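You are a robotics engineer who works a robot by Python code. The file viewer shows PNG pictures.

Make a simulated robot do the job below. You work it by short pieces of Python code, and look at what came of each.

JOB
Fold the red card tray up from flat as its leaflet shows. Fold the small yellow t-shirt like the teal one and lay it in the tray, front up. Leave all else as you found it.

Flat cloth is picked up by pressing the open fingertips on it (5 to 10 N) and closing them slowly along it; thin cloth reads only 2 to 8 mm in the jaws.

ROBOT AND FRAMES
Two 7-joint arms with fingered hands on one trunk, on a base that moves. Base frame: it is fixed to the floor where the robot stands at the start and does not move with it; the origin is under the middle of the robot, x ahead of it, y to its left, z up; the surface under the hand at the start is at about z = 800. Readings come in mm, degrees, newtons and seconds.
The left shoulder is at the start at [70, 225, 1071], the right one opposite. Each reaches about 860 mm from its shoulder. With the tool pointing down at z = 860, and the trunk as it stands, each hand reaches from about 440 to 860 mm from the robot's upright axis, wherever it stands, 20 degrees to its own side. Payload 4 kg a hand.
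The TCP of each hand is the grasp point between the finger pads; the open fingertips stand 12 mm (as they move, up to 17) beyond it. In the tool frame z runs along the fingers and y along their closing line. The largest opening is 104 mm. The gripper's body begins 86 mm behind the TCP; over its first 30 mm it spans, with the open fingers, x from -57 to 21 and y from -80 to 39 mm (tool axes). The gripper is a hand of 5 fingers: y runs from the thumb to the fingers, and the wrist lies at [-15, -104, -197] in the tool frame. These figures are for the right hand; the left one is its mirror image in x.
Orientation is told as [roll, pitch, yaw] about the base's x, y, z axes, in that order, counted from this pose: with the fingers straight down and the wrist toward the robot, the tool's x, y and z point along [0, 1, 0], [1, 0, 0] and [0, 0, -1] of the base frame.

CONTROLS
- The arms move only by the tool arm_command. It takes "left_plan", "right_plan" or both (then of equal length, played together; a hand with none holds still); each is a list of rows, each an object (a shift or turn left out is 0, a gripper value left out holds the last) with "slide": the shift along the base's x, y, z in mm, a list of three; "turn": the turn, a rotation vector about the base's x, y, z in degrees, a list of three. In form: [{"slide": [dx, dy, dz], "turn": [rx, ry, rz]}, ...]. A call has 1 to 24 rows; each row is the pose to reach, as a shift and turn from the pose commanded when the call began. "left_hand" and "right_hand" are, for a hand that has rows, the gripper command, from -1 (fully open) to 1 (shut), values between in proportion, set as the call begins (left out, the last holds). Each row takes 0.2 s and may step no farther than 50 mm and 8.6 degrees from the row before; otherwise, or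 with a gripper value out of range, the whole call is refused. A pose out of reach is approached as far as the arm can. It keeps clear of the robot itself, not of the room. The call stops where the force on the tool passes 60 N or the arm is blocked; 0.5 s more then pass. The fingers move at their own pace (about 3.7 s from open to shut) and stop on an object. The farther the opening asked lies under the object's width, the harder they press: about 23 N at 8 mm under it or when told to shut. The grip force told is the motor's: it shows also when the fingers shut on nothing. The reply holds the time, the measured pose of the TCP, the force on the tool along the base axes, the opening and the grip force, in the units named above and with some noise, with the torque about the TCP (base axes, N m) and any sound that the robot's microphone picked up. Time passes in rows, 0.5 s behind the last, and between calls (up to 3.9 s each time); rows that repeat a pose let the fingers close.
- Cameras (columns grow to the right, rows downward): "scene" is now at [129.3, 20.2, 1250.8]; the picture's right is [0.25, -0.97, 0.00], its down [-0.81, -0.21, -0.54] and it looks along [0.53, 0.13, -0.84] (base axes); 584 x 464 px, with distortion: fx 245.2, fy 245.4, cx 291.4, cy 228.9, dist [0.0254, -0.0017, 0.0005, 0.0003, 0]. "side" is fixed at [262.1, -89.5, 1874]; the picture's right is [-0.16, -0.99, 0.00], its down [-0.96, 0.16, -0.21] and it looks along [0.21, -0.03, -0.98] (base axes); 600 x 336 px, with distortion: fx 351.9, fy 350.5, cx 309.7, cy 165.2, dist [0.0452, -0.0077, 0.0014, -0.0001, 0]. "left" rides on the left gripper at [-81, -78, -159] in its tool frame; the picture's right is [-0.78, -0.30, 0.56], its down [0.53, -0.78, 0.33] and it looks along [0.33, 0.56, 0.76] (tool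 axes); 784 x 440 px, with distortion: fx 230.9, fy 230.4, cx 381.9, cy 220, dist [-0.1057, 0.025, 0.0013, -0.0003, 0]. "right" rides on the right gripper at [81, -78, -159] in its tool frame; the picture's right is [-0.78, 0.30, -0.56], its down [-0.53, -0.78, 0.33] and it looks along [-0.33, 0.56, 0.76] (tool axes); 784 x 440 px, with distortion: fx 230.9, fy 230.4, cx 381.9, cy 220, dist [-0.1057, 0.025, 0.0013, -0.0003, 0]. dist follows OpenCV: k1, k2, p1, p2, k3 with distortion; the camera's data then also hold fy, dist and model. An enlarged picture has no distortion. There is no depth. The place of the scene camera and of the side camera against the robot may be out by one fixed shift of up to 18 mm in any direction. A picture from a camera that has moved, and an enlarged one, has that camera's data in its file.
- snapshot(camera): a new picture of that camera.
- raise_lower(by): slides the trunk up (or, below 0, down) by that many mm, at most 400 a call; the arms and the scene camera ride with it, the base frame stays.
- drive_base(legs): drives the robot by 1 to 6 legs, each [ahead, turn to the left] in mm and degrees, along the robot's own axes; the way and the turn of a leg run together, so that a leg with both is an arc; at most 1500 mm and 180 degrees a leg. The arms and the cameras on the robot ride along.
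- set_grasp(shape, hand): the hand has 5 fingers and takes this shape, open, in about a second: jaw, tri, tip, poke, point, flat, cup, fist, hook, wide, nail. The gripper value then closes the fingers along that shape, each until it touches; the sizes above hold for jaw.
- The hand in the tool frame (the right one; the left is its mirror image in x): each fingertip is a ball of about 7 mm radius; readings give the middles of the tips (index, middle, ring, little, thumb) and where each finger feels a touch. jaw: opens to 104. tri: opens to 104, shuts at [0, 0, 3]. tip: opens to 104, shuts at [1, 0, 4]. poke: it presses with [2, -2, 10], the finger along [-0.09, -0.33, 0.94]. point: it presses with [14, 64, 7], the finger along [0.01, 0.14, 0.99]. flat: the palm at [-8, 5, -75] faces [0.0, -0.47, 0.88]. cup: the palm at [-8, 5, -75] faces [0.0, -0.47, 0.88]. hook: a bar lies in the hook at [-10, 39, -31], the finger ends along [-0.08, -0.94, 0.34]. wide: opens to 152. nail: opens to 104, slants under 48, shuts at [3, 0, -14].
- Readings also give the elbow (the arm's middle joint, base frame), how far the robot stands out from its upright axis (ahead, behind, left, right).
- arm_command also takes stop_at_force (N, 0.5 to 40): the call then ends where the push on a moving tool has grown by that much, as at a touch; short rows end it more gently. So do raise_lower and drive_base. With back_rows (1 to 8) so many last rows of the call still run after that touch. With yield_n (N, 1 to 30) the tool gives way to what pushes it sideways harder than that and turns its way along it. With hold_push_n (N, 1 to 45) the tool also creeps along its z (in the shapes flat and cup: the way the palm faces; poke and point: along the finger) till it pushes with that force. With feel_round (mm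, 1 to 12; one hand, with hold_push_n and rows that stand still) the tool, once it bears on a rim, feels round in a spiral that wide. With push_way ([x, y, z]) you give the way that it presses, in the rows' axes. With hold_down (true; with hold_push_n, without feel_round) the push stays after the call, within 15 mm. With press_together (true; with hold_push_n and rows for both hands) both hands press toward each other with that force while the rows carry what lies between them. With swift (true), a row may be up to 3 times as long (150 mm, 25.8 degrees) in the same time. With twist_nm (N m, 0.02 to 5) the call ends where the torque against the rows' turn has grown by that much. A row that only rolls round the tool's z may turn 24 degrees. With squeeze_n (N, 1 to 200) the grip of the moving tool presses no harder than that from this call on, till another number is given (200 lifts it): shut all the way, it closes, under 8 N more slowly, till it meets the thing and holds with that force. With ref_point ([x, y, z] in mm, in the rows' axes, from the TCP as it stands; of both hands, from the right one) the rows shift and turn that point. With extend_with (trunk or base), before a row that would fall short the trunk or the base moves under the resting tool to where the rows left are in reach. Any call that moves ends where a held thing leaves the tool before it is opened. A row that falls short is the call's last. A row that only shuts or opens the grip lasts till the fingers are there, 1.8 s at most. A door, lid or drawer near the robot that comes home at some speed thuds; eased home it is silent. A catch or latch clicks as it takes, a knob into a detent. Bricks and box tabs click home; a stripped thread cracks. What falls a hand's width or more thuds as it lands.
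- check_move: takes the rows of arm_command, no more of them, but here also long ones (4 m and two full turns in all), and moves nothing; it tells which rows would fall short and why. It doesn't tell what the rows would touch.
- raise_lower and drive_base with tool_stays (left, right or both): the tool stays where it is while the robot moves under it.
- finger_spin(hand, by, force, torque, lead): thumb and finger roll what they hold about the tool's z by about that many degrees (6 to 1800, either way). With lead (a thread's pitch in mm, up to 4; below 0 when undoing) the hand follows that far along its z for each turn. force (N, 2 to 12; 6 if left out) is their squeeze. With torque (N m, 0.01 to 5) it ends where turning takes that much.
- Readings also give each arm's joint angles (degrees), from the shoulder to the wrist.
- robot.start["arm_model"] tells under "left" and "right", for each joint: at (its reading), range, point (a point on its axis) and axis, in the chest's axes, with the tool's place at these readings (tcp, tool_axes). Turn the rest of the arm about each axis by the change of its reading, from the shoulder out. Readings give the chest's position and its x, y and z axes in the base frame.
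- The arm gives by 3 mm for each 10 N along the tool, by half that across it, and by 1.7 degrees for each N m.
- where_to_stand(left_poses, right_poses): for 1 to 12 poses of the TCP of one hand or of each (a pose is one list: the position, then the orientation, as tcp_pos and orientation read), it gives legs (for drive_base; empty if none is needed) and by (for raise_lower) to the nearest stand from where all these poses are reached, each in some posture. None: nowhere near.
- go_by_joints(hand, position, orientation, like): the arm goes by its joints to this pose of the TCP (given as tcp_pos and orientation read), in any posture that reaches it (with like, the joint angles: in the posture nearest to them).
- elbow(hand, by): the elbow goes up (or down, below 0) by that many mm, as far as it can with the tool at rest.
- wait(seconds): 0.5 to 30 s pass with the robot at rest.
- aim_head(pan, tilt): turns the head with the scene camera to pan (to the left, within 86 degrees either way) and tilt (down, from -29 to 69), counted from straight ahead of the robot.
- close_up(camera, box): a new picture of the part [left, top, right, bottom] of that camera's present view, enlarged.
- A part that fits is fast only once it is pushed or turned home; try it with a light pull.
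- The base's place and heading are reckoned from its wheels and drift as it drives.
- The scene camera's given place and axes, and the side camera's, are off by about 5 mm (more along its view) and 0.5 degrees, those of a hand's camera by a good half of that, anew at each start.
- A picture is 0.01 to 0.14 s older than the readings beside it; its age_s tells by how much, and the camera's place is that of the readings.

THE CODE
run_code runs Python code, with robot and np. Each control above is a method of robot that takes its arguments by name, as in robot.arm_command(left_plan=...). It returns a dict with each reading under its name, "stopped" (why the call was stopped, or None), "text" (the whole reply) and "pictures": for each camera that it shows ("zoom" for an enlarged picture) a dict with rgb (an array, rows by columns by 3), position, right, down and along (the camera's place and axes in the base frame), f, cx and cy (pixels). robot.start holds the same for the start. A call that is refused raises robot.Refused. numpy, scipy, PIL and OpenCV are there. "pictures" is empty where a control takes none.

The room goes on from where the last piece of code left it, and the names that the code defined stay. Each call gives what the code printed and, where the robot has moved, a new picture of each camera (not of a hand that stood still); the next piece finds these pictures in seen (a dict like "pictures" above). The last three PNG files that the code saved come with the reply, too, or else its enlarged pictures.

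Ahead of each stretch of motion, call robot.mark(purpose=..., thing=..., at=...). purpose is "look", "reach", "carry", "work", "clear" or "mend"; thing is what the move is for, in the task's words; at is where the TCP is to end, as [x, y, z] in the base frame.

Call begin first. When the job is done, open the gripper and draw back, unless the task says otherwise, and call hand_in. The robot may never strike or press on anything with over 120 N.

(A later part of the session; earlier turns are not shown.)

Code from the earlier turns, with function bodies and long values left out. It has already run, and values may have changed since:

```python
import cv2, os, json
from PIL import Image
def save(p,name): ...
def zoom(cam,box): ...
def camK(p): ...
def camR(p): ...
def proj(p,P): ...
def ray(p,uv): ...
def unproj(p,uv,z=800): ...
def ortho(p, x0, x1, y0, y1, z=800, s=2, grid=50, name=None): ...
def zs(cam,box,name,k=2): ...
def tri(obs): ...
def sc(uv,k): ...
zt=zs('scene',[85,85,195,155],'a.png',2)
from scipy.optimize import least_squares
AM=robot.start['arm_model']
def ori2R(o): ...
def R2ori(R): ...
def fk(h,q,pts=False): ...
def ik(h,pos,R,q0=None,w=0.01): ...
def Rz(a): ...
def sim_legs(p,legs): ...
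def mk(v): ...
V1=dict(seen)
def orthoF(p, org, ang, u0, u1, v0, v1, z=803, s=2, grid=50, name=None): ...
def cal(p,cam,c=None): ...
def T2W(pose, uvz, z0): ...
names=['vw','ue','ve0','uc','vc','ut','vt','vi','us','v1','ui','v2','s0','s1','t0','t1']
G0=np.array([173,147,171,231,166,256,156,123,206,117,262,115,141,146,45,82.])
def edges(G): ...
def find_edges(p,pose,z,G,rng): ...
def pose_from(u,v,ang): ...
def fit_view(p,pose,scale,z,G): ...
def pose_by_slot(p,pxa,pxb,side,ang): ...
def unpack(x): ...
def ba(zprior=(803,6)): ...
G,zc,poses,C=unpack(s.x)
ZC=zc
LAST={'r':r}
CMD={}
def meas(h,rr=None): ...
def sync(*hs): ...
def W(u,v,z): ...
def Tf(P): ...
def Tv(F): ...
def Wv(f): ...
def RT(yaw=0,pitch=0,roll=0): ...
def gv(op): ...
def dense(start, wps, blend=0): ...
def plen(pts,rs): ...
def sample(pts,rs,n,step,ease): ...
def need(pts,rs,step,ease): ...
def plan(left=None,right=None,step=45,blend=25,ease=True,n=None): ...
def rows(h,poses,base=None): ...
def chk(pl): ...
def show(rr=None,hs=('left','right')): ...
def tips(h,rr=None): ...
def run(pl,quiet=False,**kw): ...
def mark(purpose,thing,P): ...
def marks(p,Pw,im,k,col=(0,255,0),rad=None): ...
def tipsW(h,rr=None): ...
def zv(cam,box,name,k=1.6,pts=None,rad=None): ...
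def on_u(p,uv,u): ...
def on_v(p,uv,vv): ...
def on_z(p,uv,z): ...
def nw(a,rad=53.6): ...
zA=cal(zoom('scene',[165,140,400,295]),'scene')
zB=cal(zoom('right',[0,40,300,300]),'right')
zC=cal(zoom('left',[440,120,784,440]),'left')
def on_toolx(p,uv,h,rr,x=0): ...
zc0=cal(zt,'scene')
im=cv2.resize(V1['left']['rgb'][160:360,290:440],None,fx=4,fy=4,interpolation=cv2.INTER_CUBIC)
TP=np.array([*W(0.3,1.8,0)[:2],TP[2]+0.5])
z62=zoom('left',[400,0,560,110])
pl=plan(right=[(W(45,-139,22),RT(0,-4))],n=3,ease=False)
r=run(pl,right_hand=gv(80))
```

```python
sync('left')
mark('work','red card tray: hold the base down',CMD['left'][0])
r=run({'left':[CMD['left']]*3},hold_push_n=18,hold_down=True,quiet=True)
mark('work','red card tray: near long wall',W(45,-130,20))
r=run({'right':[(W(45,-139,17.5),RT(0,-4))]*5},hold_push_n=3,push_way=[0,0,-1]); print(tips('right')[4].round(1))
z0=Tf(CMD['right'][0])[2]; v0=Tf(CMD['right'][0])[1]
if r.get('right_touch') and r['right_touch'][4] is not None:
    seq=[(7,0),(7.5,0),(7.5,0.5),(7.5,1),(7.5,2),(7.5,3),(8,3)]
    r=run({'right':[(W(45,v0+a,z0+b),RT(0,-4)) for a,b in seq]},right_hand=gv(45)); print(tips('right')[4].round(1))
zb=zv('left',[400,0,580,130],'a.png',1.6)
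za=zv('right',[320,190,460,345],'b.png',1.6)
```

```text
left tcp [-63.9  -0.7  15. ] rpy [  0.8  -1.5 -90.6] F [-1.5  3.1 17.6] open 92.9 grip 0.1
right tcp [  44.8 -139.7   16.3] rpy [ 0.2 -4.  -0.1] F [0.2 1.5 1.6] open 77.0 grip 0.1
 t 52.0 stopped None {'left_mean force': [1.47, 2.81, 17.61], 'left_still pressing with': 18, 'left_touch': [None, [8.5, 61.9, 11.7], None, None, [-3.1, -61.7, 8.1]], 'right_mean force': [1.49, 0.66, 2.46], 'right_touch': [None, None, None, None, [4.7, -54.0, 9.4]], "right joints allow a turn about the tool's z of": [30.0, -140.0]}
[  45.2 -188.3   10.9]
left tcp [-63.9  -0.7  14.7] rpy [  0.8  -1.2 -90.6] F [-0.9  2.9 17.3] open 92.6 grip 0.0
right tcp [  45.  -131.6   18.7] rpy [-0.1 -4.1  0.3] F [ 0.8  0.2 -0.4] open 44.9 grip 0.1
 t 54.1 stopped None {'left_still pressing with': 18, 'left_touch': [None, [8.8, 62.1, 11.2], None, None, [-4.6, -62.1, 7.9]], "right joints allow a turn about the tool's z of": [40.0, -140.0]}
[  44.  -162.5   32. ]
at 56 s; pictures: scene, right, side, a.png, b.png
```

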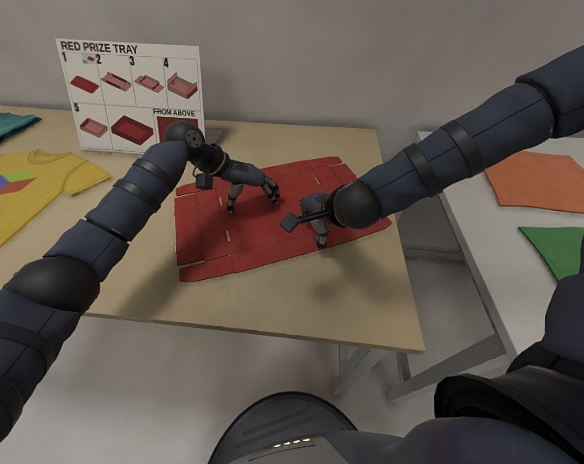

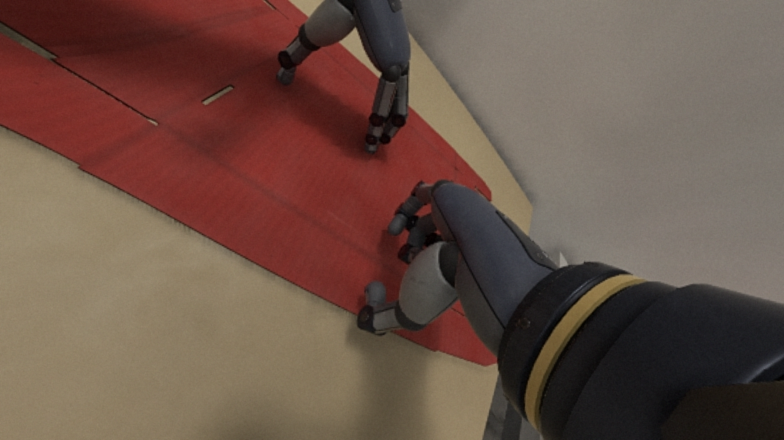

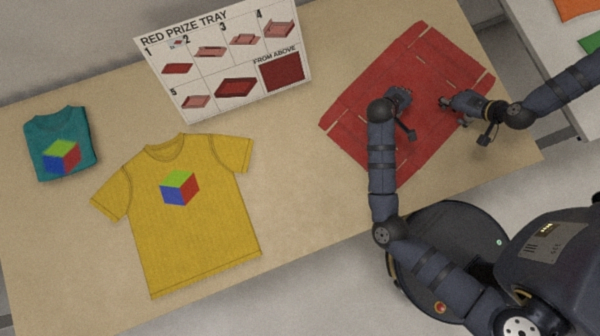

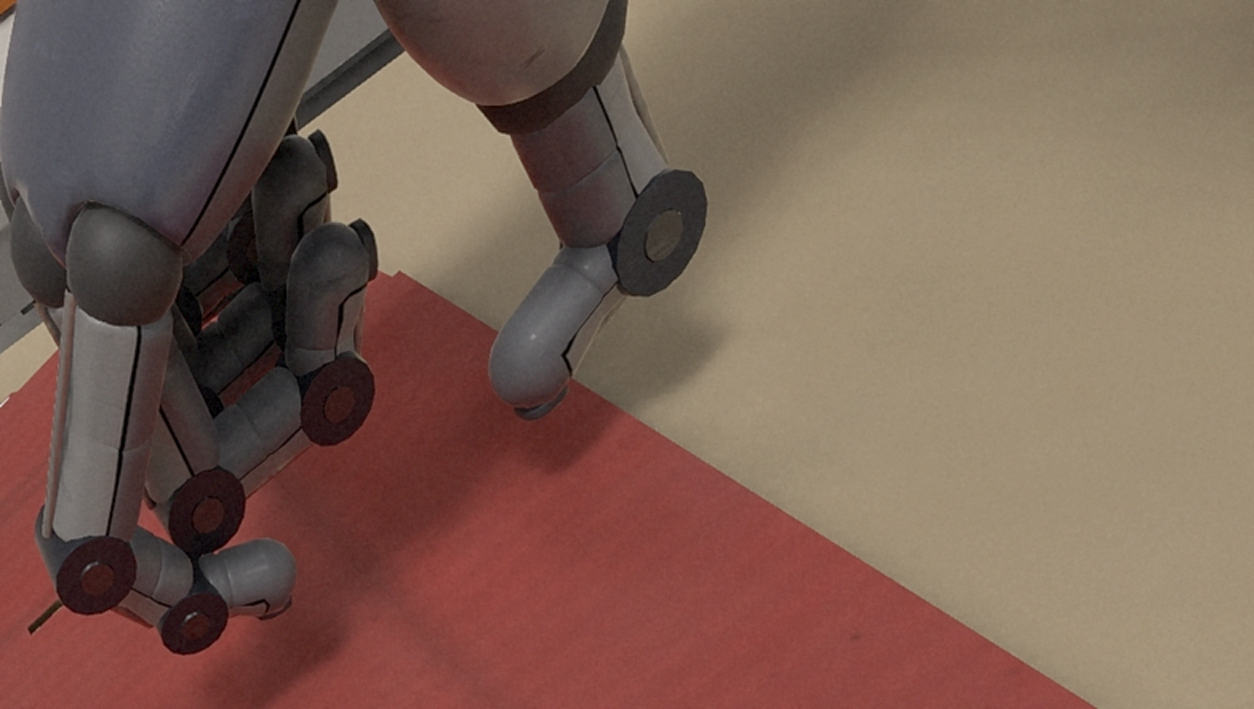

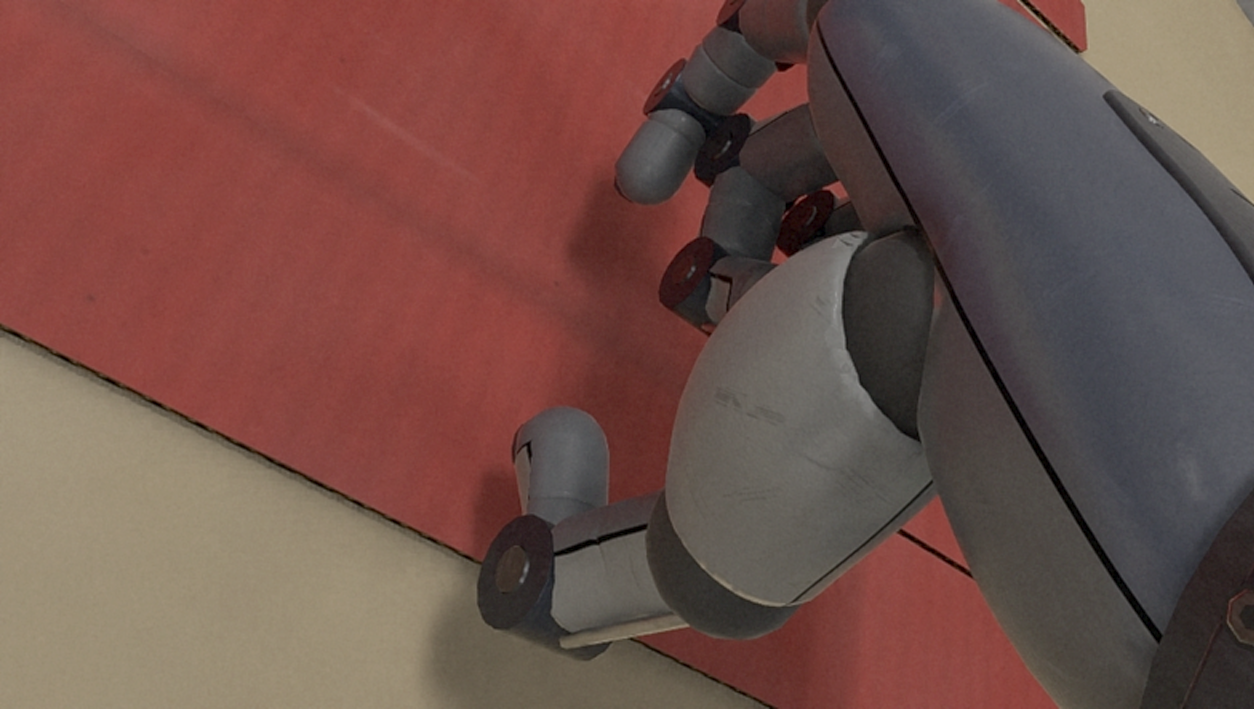

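```python
sync('right')
Rr=RT(0,-14)
pl=plan(right=[(W(45,-152,22),RT(0,-10)),(W(45,-159,11),Rr)],step=14,blend=5)
c=chk({'right':[(W(45,-159,11),Rr),(W(45,-159,2),Rr)]})
if 'every row is in reach' in c['text']:
    mark('mend','red card tray: near long wall',W(45,-143,10))
    r=run(pl)
    r=run({'right':[(W(45,-159,7),Rr)]*6+[(W(45,v,7),Rr) for v in (-155,-151,-147,-143)]},hold_push_n=3,push_way=[0,0,-1]); print(tips('right')[4].round(1))
    zz=Tf(CMD['right'][0])[2]-1; CMD['right']=(W(45,-143,zz),Rr)
    r=run({'right':[(W(45,-143+a,zz+b),Rr) for a,b in ((0.3,2.5),(0.8,5),(1.5,8))]}); print(tips('right')[4].round(1))
    zb=zv('left',[430,20,560,100],'a.png',1.6)
    za=zv('right',[320,230,440,345],'b.png',1.6)
```

```text
check: every row is in reach
right fingertips at the last pose, as now bent (base frame): [[539.0, -586.0, 820.0], [513.0, -618.0, 844.0], [519.0, -634.0, 851.0], [524.0, -644.0, 858.0], [493.0, -621.0, 807.0]]
left tcp [-63.7  -0.6  15. ] rpy [  0.8  -1.5 -90.6] F [-1.1  2.9 18.3] open 93.0 grip 0.0
right tcp [  45.2 -159.    11.4] rpy [ -0.3 -14.   -0.1] F [ 0.6  0.8 -0.5] open 45.1 grip 0.1
 t 59.6 stopped None {'left_still pressing with': 18, 'left_touch': [None, [8.2, 61.2, 12.1], None, None, [-4.7, -62.6, 7.7]], "right joints allow a turn about the tool's z of": [20.0, -170.0]}
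left tcp [-63.8  -1.1  15. ] rpy [  0.9  -1.5 -90.6] F [-1.2  3.6 17.6] open 93.0 grip 0.2
right tcp [  44.5 -148.     4.2] rpy [ -0.2 -13.4  -0. ] F [ 1.9 -9.5  3.6] open 46.6 grip 0.0
 t 62.5 stopped None {'left_still pressing with': 18, 'left_touch': [None, [7.2, 61.9, 11.7], None, None, [-4.2, -62.2, 7.3]], 'right_touch': [None, None, None, None, [-2.0, -31.0, -5.9]], "right joints allow a turn about the tool's z of": [20.0, -160.0]}
[  44.1 -183.    10.2]
left tcp [-63.5   0.1  14.8] rpy [  1.   -1.3 -90.4] F [-1.6  5.3 17.8] open 93.4 grip 0.0
right tcp [  45.5 -145.7    8.5] rpy [ -0.3 -13.5  -0. ] F [ 2.7 -8.6 -2.5] open 44.4 grip 0.0
 t 63.8 stopped None {'left_still pressing with': 18, 'left_touch': [None, [7.8, 63.5, 10.9], None, None, [-5.6, -63.9, 8.1]], 'right_touch': [None, None, None, None, [-1.9, -26.3, -6.7]], "right joints allow a turn about the tool's z of": [20.0, -160.0]}
[  43.5 -178.8   15.7]
at 66 s; pictures: scene, right, side, a.png, b.png
```

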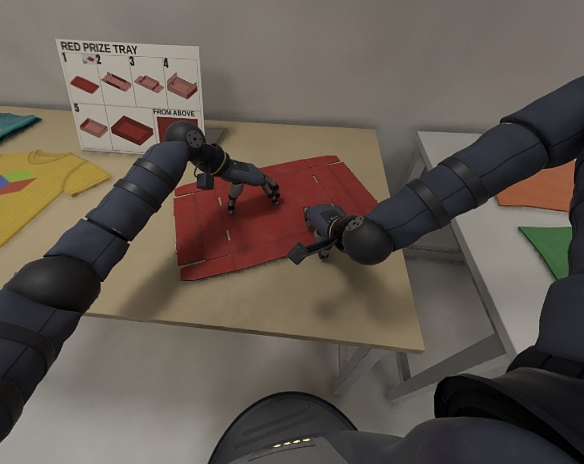

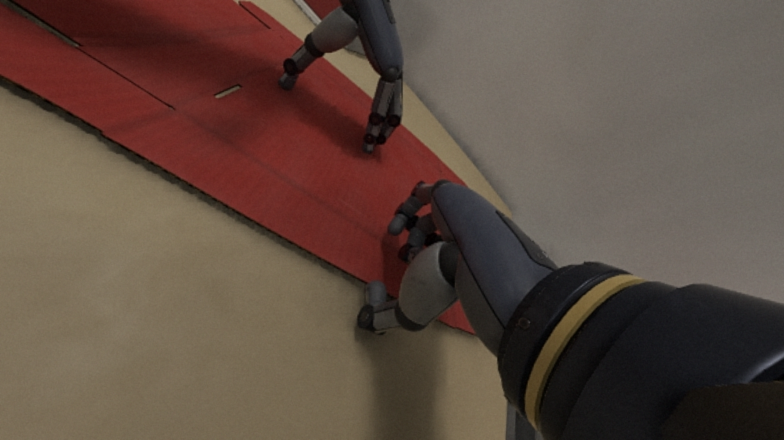

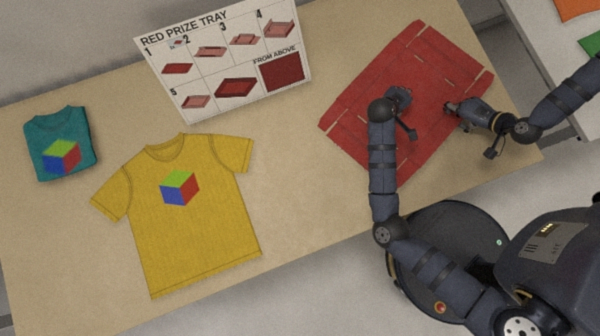

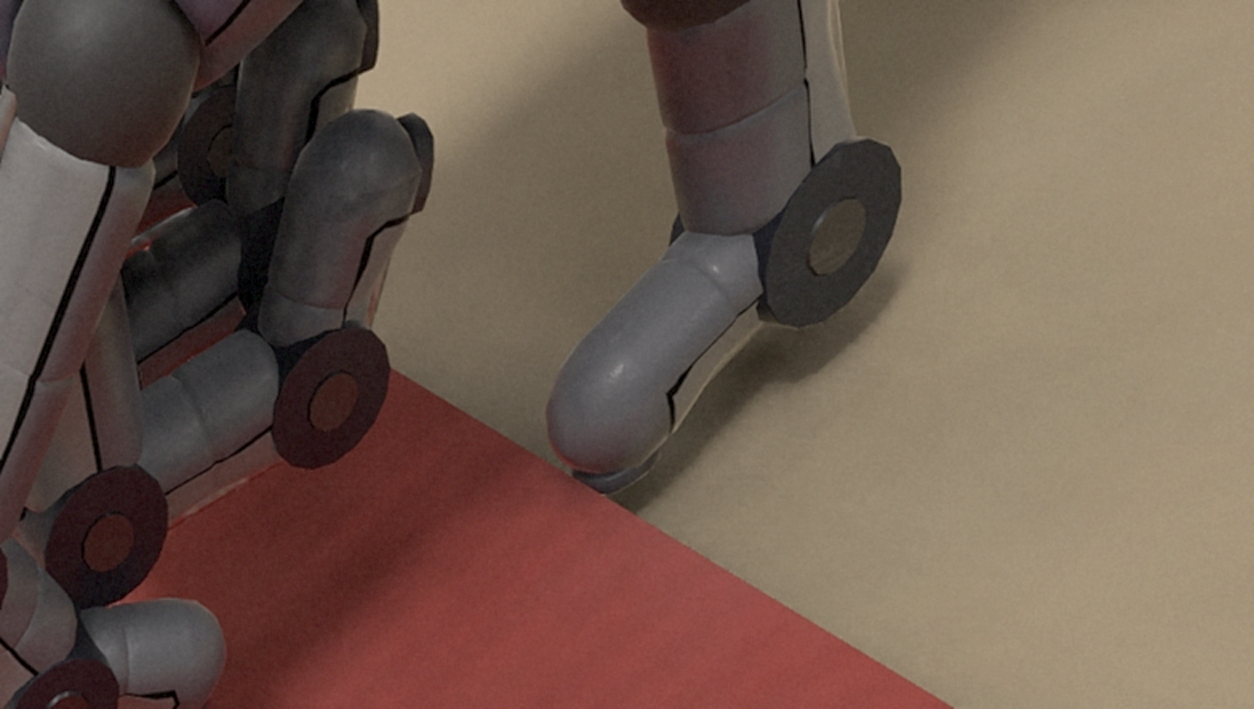

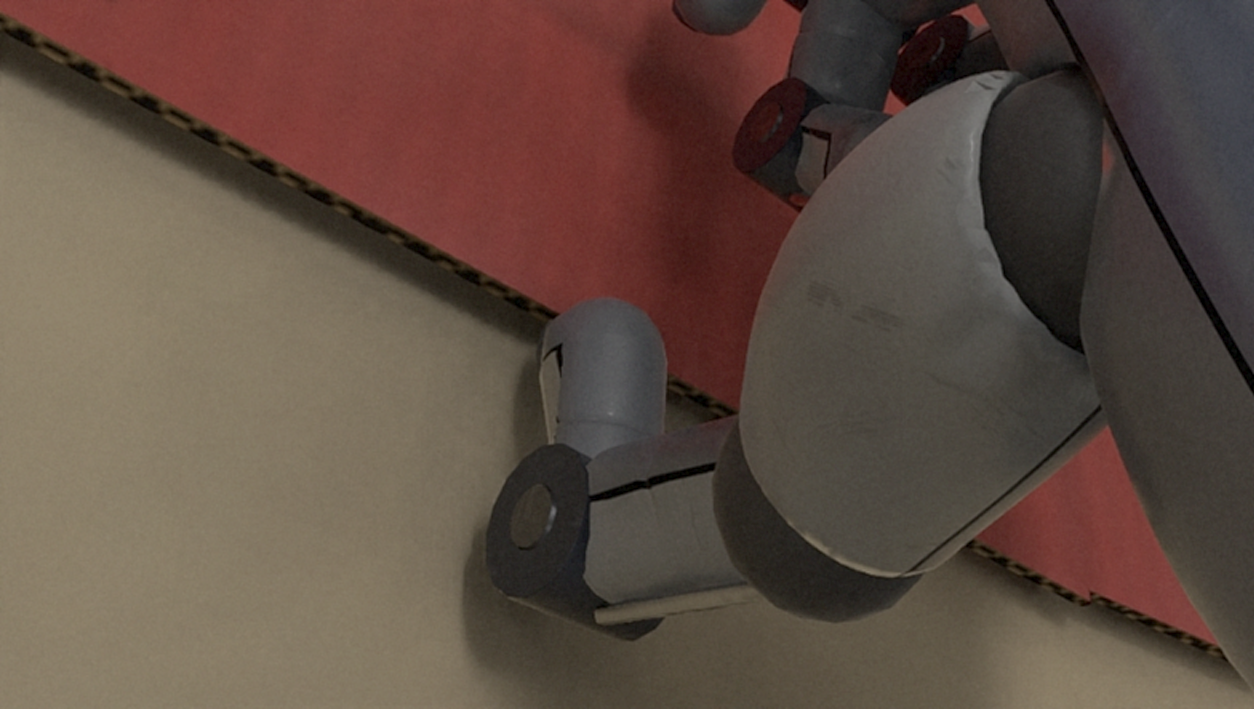

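```python
def nw(a):
    c,s_=np.cos(np.radians(a)),np.sin(np.radians(a))
    return np.array([45,-149.5+53.6*(1-c)+8*c,4.2+53.6*s_-5*s_+np.interp(a,[5,30],[2.7,0.5])])
mark('work','red card tray: near long wall',W(*nw(62)))
r=run({'right':[(W(*nw(a)),Rr) for a in (10,17,24,31)]}); print(tips('right')[4].round(1))
if r.get('right_touch') and r['right_touch'][4] is not None:
    r=run({'right':[(W(*nw(a)),Rr) for a in (38,46,54,62)]}); print(tips('right')[4].round(1))
zb=zv('left',[400,0,580,130],'a.png',1.6)
za=zv('right',[320,230,440,345],'b.png',1.6)
```

```text
left tcp [-63.1   0.8  14.9] rpy [  0.9  -1.4 -90.1] F [-0.8  5.  18.6] open 94.0 grip 0.1
right tcp [  45.6 -134.6   28.4] rpy [ -0.3 -13.9  -0. ] F [0.7 0.1 0.6] open 44.2 grip 0.1
 t 67.7 stopped None {'left_still pressing with': 18, 'left_touch': [None, [6.9, 62.2, 10.1], None, None, [-5.2, -63.1, 7.9]], "right joints allow a turn about the tool's z of": [30.0, -170.0]}
[  45.  -167.4   35.7]
at 70 s; pictures: scene, right, side, a.png, b.png
```

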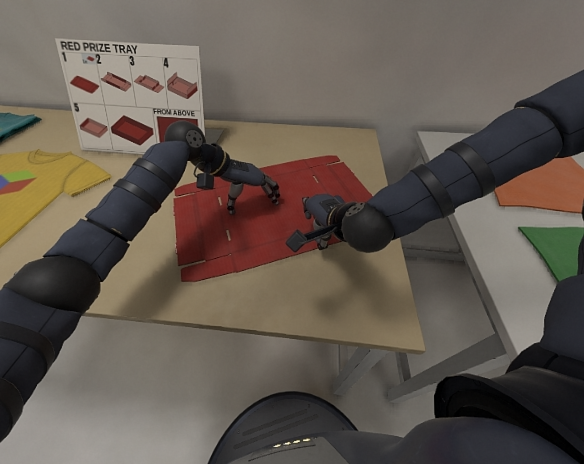

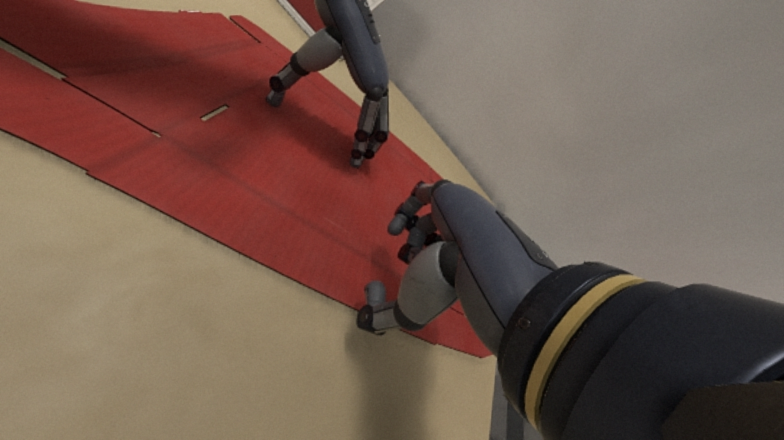

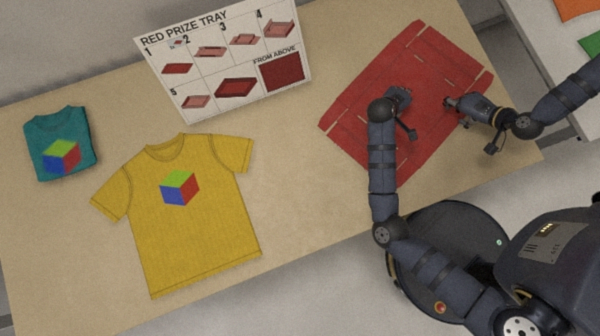

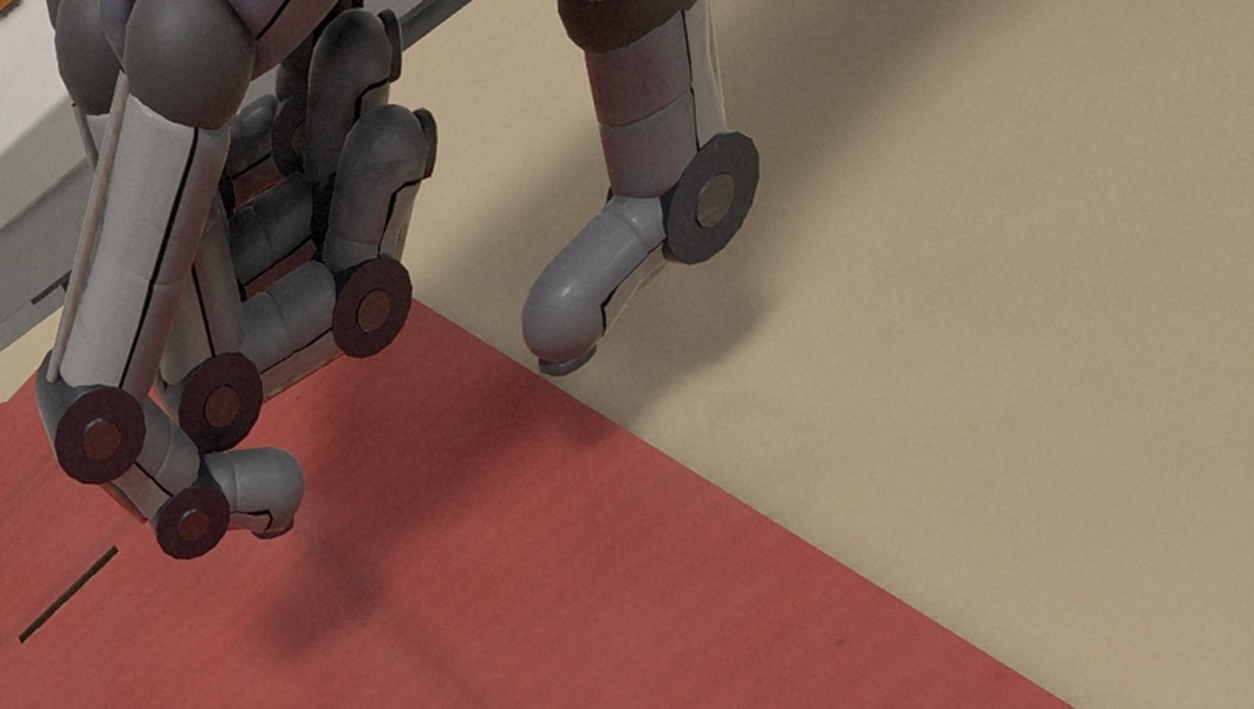

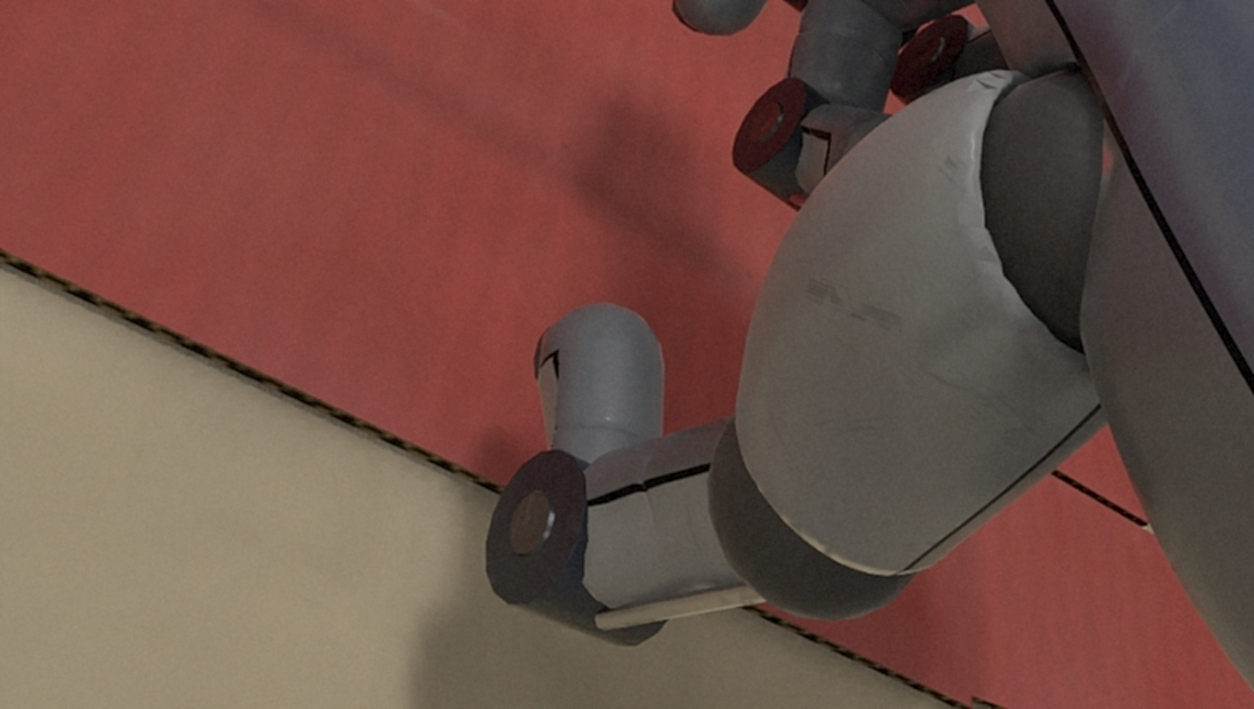

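```python
Gf=G0.copy(); 
for k in ('vw','uc','vc','ut','vt','vi','ui','v2','s0','s1'): Gf[names.index(k)]=G[names.index(k)]
Gf[names.index('us')]=204; Gf[names.index('v1')]=117.5; Gf[names.index('ve0')]=171.5
def fit_flat(p,pose):
    x=np.array(pose,float)
    for rng in (9,4,2.5):
        ob=find_edges(p,x,ZC,Gf,rng); idx=[i for i,_ in ob]; Wp=unproj(p,[u for _,u in ob],ZC); P,N=edges(Gf)
        s=least_squares(lambda y:((Wp-T2W(y,P[idx],ZC))*T2W([0,0,y[2]],N[idx],0)).sum(1),x,loss='cauchy',f_scale=0.6); x=s.x
    return x,len(ob),np.median(abs(s.fun))
for cam,box in (('scene',[165,140,400,295]),('left',[270,0,784,440]),('right',[0,0,520,380])):
    z=cal(zoom(cam,box),cam); x,n,e=fit_flat(z,TP); print(cam,Tf([x[0],x[1],ZC]).round(1),round(x[2]-TP[2],2),n,round(e,2))
    if cam=='scene': xs=x; zA=z
chk({'right':[(W(45,-60,50),RT(0,0)),(W(45,140,20),RT(0,4)),(W(45,60,40),RT(0,4))]});
orthoF(zA,xs[:2],xs[2],-280,280,-190,190,z=ZC,s=2,grid=20,name='a.png')
```

```text
scene [-0.1  4.9  0. ] 1.13 96 0.13
left [1.7 1.3 0. ] 1.05 22 0.09
right [-1.2  6.3  0. ] 1.05 32 0.24
check: right hand would fall short: row 2, 3 (row 2: joint 1, 2 at its end (1 is at the shoulder); short by 120.0 mm and 3.0 degrees; another posture of the arm reaches the last pose; with extend_with the robot looks for a place from which the rows are in reach)
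right fingertips at the last pose, as now bent (base frame): [[715.0, -447.0, 848.0], [697.0, -474.0, 884.0], [705.0, -488.0, 892.0], [711.0, -497.0, 899.0], [668.0, -484.0, 854.0]]
at 74 s; pictures: scene, side, a.png
```

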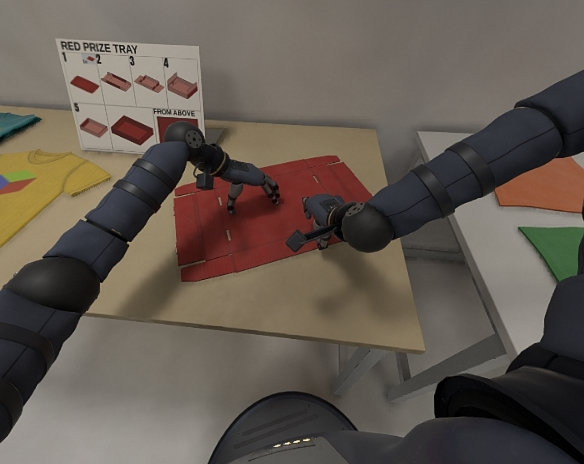

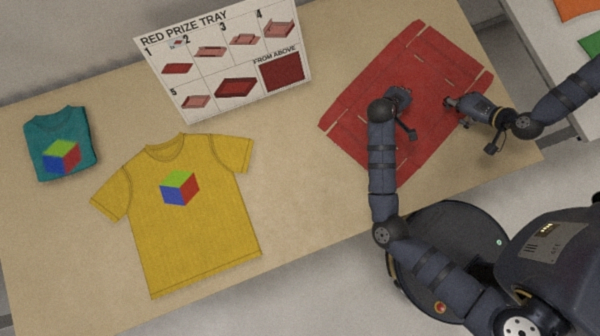

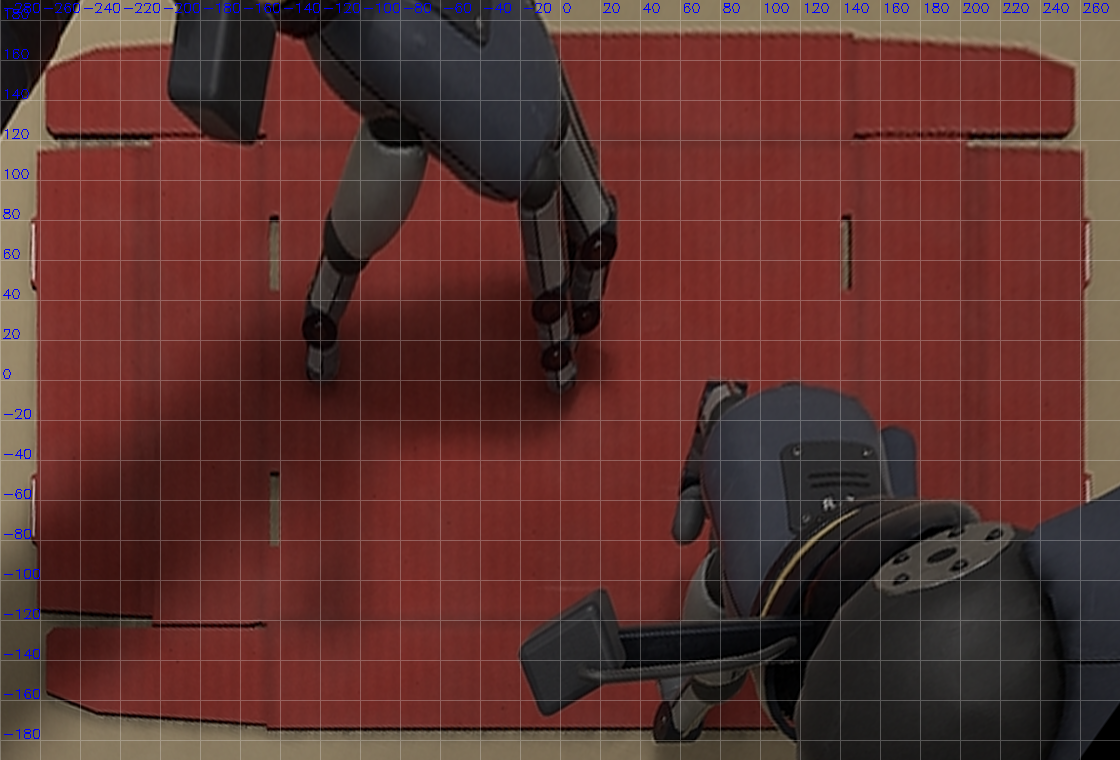

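```python
TP=xs.copy(); sync('right')
r=LAST['r']; print(r['right_joint angles'],r['right_elbow'],r['left_joint angles'])
def chest(rr=None):
    rr=LAST['r'] if rr is None else rr
    return np.array(rr['chest position']),np.array(rr['chest axes']).T
def ikw(h,pos,R,q0=None,w=0.02):
    c,A=chest(); return ik(h,A.T@(pos-c),A.T@R,q0,w)
q=np.array(r['right_joint angles'])
for P,R in [CMD['right'],(W(45,-100,50),RT(0,-5)),(W(45,-60,50),RT(0,0)),(W(45,0,50),RT(0,0)),(W(45,70,40),RT(0,2)),(W(45,140,20),RT(0,4))]:
    q,e=ikw('right',P,R,q); print(q.round(0),round(e,1),fk('right',q,True)[2][3].round(0))
print()
q=np.array(AM['right']['at'])
for P,R in [CMD['right'],(W(45,-100,50),RT(0,-5)),(W(45,-60,50),RT(0,0)),(W(45,0,50),RT(0,0)),(W(45,70,40),RT(0,2)),(W(45,140,20),RT(0,4))]:
    q,e=ikw('right',P,R,q); print(q.round(0),round(e,1),fk('right',q,True)[2][3].round(0))
```

```text
[-60.3, 134.9, 36.5, 138.1, 21.7, -64.0, 116.1] [546.0, -912.0, 1177.0] [64.8, 4.4, -52.3, 60.6, 75.9, -76.4, -45.3]
[-60. 135.  36. 138.  22. -64. 116.] 0.0 [ 287. -450.  106.]
[-53. 139.  37. 126.  45. -48. 101.] 0.0 [ 283. -434.  142.]
[-54. 144.  38. 114.  61. -42.  88.] 0.0 [ 300. -410.  149.]
[-63. 144.  47. 101.  68. -43.  74.] 2.9 [ 322. -407.  113.]
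[-63. 144.  44.  93.  74. -32.  66.] 49.3 [ 322. -408.  112.]
[-63. 144.  41.  88.  76. -23.  64.] 106.7 [ 321. -408.  111.]

[ 13.  25. -18. 138.   9. -93.  28.] 0.0 [ 156. -357. -291.]
[  28.   21.  -17.  126.   18. -104.   25.] 0.0 [ 230. -337. -266.]
[  35.   18.  -18.  114.   20. -105.   22.] 0.0 [ 267. -323. -247.]
[ 42.  16. -20. 100.  19. -99.  19.] 0.0 [ 297. -308. -225.]
[ 51.  12. -22.  79.  19. -90.  15.] 0.0 [ 334. -285. -190.]
[ 63.   6. -23.  51.  18. -77.  10.] 0.0 [ 370. -252. -135.]
at 74 s; pictures: none, as the robot has not moved
```

```python
mark('reach','red card tray: far long wall',W(45,139,20))
r=robot.elbow(hand='right',by=-230); LAST['r']=r; show(r); print(r['right_joint angles'],r['right_elbow']); sync('right')
pl=plan(right=[(W(55,-90,45),RT(0,-6)),(W(55,70,45),RT(0,2)),(W(45,138,23),RT(0,4))]); c=chk(pl)
```

```text
left tcp [-63.   -3.6  14.8] rpy [  0.8  -1.5 -91. ] F [-1.6  4.2 18.5] open 93.4 grip 0.1
right tcp [  43.1 -140.7   28.7] rpy [ -0.4 -13.9  -1.3] F [ 0.4  0.5 -0.4] open 44.2 grip 0.1
 t 75.3 stopped None {'left_still pressing with': 18, 'left_touch': [None, [8.5, 61.7, 11.3], None, None, [-4.2, -63.5, 7.3]], 'right hand out of reach, approached as far as the arm can': 'row 1'}
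[-66.5, 130.1, 44.1, 138.1, 22.6, -66.8, 109.2] [550.0, -931.0, 1147.0]
check: right hand would fall short: row 5, 6, 7, 8 (row 5: joint 1, 2 at its end (1 is at the shoulder); short by 14.0 mm and 1.0 degrees; another posture of the arm reaches the last pose; with extend_with the robot looks for a place from which the rows are in reach)
right fingertips at the last pose, as now bent (base frame): [[778.0, -392.0, 832.0], [761.0, -420.0, 868.0], [769.0, -434.0, 876.0], [776.0, -442.0, 883.0], [732.0, -430.0, 838.0]]
at 76 s; pictures: scene, side
```

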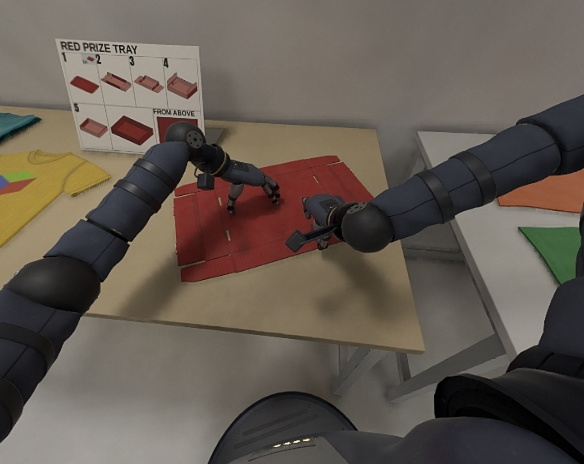

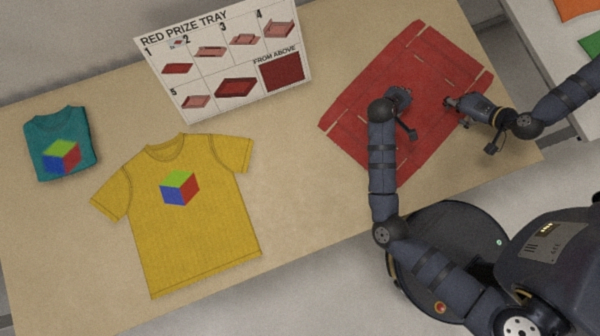

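```python
def fkw(h,q,pts=False):
    c,A=chest(); o=fk(h,q,True); return c+A@o[0],A@o[1],c+o[2]@A.T
def jpath(h,qa,qb,n=9):
    for t in np.linspace(0,1,n):
        T,R,P=fkw(h,qa+(qb-qa)*t); print(round(t,2),Tf(T).round(0),'tilt',round(np.degrees(np.arccos(-R[2,2]))),'wrist',Tf(P[5]).round(0),'elbow',Tf(P[3]).round(0),'cam',Tf(T+R@np.array([81 if h=='right' else -81,-78,-159])).round(0))
qa=np.array(LAST['r']['right_joint angles'])
for A_,B_ in (((W(150,-100,110),RT(0,-5)),(W(130,110,90),RT(0,2))),):
    q1,e1=ikw('right',*A_,qa); print(q1.round(0),e1)
    for seed in ([40,45,0,70,70,-70,10],[20,55,30,70,60,-60,20],[0,70,50,70,70,-60,10],[60,20,-20,60,20,-80,10]):
        q2,e2=ikw('right',*B_,seed); print('target',q2.round(0),round(e2,1)); jpath('right',q1,q2,7)
```

```text
[-50. 112.  48. 123.  63. -53.  60.] 0.02253703875404124
target [ 66.  23. -32.  64.  36. -83.  12.] 0.0
0.0 [ 150. -100.  110.] tilt 5 wrist [ 165. -221.  297.] elbow [ 367. -451.  351.] cam [  69. -192.  262.]
0.17 [320. -94. 148.] tilt 12 wrist [ 283. -233.  319.] elbow [ 387. -526.  310.] cam [ 204. -170.  284.]
0.33 [ 427. -119.  121.] tilt 12 wrist [ 370. -251.  293.] elbow [ 387. -555.  234.] cam [ 306. -171.  264.]
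0.5 [ 445. -110.   52.] tilt 9 wrist [ 404. -231.  236.] elbow [ 367. -528.  154.] cam [ 341. -148.  212.]
0.67 [380. -47.   0.] tilt 10 wrist [ 372. -159.  194.] elbow [ 327. -453.  104.] cam [298. -85. 173.]
0.83 [262.  41.  11.] tilt 10 wrist [280. -61. 210.] elbow [ 270. -354.  106.] cam [191.  -8. 186.]
1.0 [130. 110.  90.] tilt 2 wrist [145.  12. 291.] elbow [ 198. -266.  163.] cam [ 49.  38. 252.]
target [ 63.  18. -22.  64.  28. -86.   7.] 0.0
0.0 [ 150. -100.  110.] tilt 5 wrist [ 165. -221.  297.] elbow [ 367. -451.  351.] cam [  69. -192.  262.]
0.17 [327. -93. 156.] tilt 14 wrist [ 285. -235.  323.] elbow [ 387. -528.  307.] cam [ 207. -171.  288.]
0.33 [ 442. -122.  133.] tilt 14 wrist [ 375. -256.  299.] elbow [ 386. -558.  226.] cam [ 313. -175.  269.]
0.5 [ 466. -118.   60.] tilt 9 wrist [ 412. -239.  240.] elbow [ 362. -530.  142.] cam [ 353. -154.  214.]
0.67 [401. -54.   2.] tilt 9 wrist [ 382. -167.  194.] elbow [ 317. -452.   89.] cam [311. -90. 171.]
0.83 [276.  38.   9.] tilt 9 wrist [288. -65. 207.] elbow [ 253. -350.   90.] cam [200. -10. 182.]
1.0 [130. 110.  90.] tilt 2 wrist [145.  12. 291.] elbow [ 174. -262.  147.] cam [ 49.  38. 252.]
target [ 62.  16. -18.  64.  24. -87.   5.] 0.0
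0.0 [ 150. -100.  110.] tilt 5 wrist [ 165. -221.  297.] elbow [ 367. -451.  351.] cam [  69. -192.  262.]
0.17 [329. -92. 160.] tilt 15 wrist [ 286. -236.  325.] elbow [ 388. -529.  305.] cam [ 208. -172.  289.]
0.33 [ 447. -123.  138.] tilt 15 wrist [ 377. -259.  301.] elbow [ 385. -559.  223.] cam [ 316. -177.  271.]
0.5 [ 474. -121.   63.] tilt 10 wrist [ 415. -243.  241.] elbow [ 359. -530.  137.] cam [ 357. -157.  215.]
0.67 [409. -57.   2.] tilt 8 wrist [ 386. -170.  194.] elbow [ 312. -451.   83.] cam [316. -92. 170.]
0.83 [282.  37.   8.] tilt 8 wrist [291. -66. 206.] elbow [ 246. -349.   84.] cam [204. -11. 180.]
1.0 [130. 110.  90.] tilt 2 wrist [145.  12. 291.] elbow [ 164. -260.  143.] cam [ 49.  38. 252.]
target [ 62.  17. -20.  64.  26. -86.   6.] 0.0
0.0 [ 150. -100.  110.] tilt 5 wrist [ 165. -221.  297.] elbow [ 367. -451.  351.] cam [  69. -192.  262.]
0.17 [328. -92. 158.] tilt 14 wrist [ 285. -236.  324.] elbow [ 388. -528.  306.] cam [ 207. -172.  289.]
0.33 [ 445. -123.  135.] tilt 15 wrist [ 376. -258.  300.] elbow [ 385. -559.  224.] cam [ 315. -176.  270.]
0.5 [ 470. -119.   62.] tilt 9 wrist [ 413. -241.  241.] elbow [ 360. -530.  139.] cam [ 355. -156.  215.]
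0.67 [406. -56.   2.] tilt 8 wrist [ 384. -169.  194.] elbow [ 314. -451.   86.] cam [314. -91. 170.]
0.83 [279.  38.   8.] tilt 8 wrist [289. -66. 207.] elbow [ 249. -349.   87.] cam [202. -10. 181.]
1.0 [130. 110.  90.] tilt 2 wrist [145.  12. 291.] elbow [ 169. -261.  145.] cam [ 49.  38. 252.]
at 76 s; pictures: none, as the robot has not moved
```

```python
Rr=RT(0,-4)
pl=plan(right=[(W(45,-138,22),Rr)],n=6,ease=False); c=chk({'right':pl['right']+[(W(45,-136,15),Rr),(W(45,-112,15),Rr)]})
if 'every row is in reach' in c['text']:
    mark('mend','red card tray: near long wall',W(45,-115,18))
    r=run(pl,right_hand=gv(80))
    r=run({'right':[(W(45,-137,17),Rr)]*3+[(W(45,v,17),Rr) for v in (-133,-129,-125,-121,-118)]},hold_push_n=3,push_way=[0,0,-1]); print(tips('right')[4].round(1))
    zz=Tf(CMD['right'][0])[2]-1; CMD['right']=(W(45,-118,zz),Rr)
    if Tv(r['right_force'])[1]<-5:
        r=run({'right':[(W(45,-118+a,zz+b),Rr) for a,b in ((1,0),(1.5,0),(1.5,0),(1.5,0),(1.5,0),(1.5,0),(1.5,0))]},right_hand=gv(45)); print(tips('right')[4].round(1))
    zb=zv('left',[400,0,580,130],'a.png',1.6)
    za=zv('right',[320,230,440,345],'b.png',1.6)
```

```text
check: every row is in reach
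right fingertips at the last pose, as now bent (base frame): [[583.0, -552.0, 828.0], [562.0, -582.0, 859.0], [570.0, -597.0, 867.0], [576.0, -606.0, 874.0], [537.0, -589.0, 825.0]]
left tcp [-63.3  -3.5  14.9] rpy [  0.9  -1.4 -91.4] F [-2.1  4.8 18.5] open 93.1 grip 0.0
right tcp [  44.1 -137.7   21.6] rpy [ 0.5 -4.2 -0.1] F [-0.2  0.  -0.4] open 78.6 grip 0.0
 t 80.0 stopped None {'left_still pressing with': 18, 'left_touch': [None, [8.7, 61.9, 10.8], None, None, [-4.6, -61.3, 7.9]], "right joints allow a turn about the tool's z of": [40.0, -140.0]}
left tcp [-63.2  -4.   14.8] rpy [  1.   -1.2 -91.5] F [-1.5  6.  17.3] open 93.1 grip 0.1
right tcp [  43.7 -120.7   16.5] rpy [ 0.5 -3.5  0. ] F [ 0.2 -6.8  5.3] open 79.0 grip 0.1
 t 82.4 stopped None {'left_still pressing with': 18, 'left_touch': [None, [8.0, 62.1, 10.9], None, None, [-3.7, -61.8, 7.9]], 'right_touch': [None, None, None, None, [-2.7, -55.0, 8.4]], "right joints allow a turn about the tool's z of": [30.0, -130.0]}
[  43.7 -173.8   11.8]
left tcp [-63.4  -3.7  14.8] rpy [  0.8  -1.3 -91.5] F [-3.3  3.5 18.4] open 92.8 grip 0.1
right tcp [  43.8 -115.9   15.6] rpy [ 0.3 -4.2  0. ] F [0.8 0.2 0.2] open 44.2 grip 0.0
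 t 84.6 stopped None {'left_mean force': [2.35, 5.19, 18.17], 'left_still pressing with': 18, 'left_touch': [None, [7.4, 61.1, 11.4], None, None, [-4.7, -63.7, 8.4]], 'right_mean force': [-2.58, -3.88, 3.05], "right joints allow a turn about the tool's z of": [30.0, -120.0]}
[  42.8 -147.2   27. ]
at 87 s; pictures: scene, right, side, a.png, b.png
```

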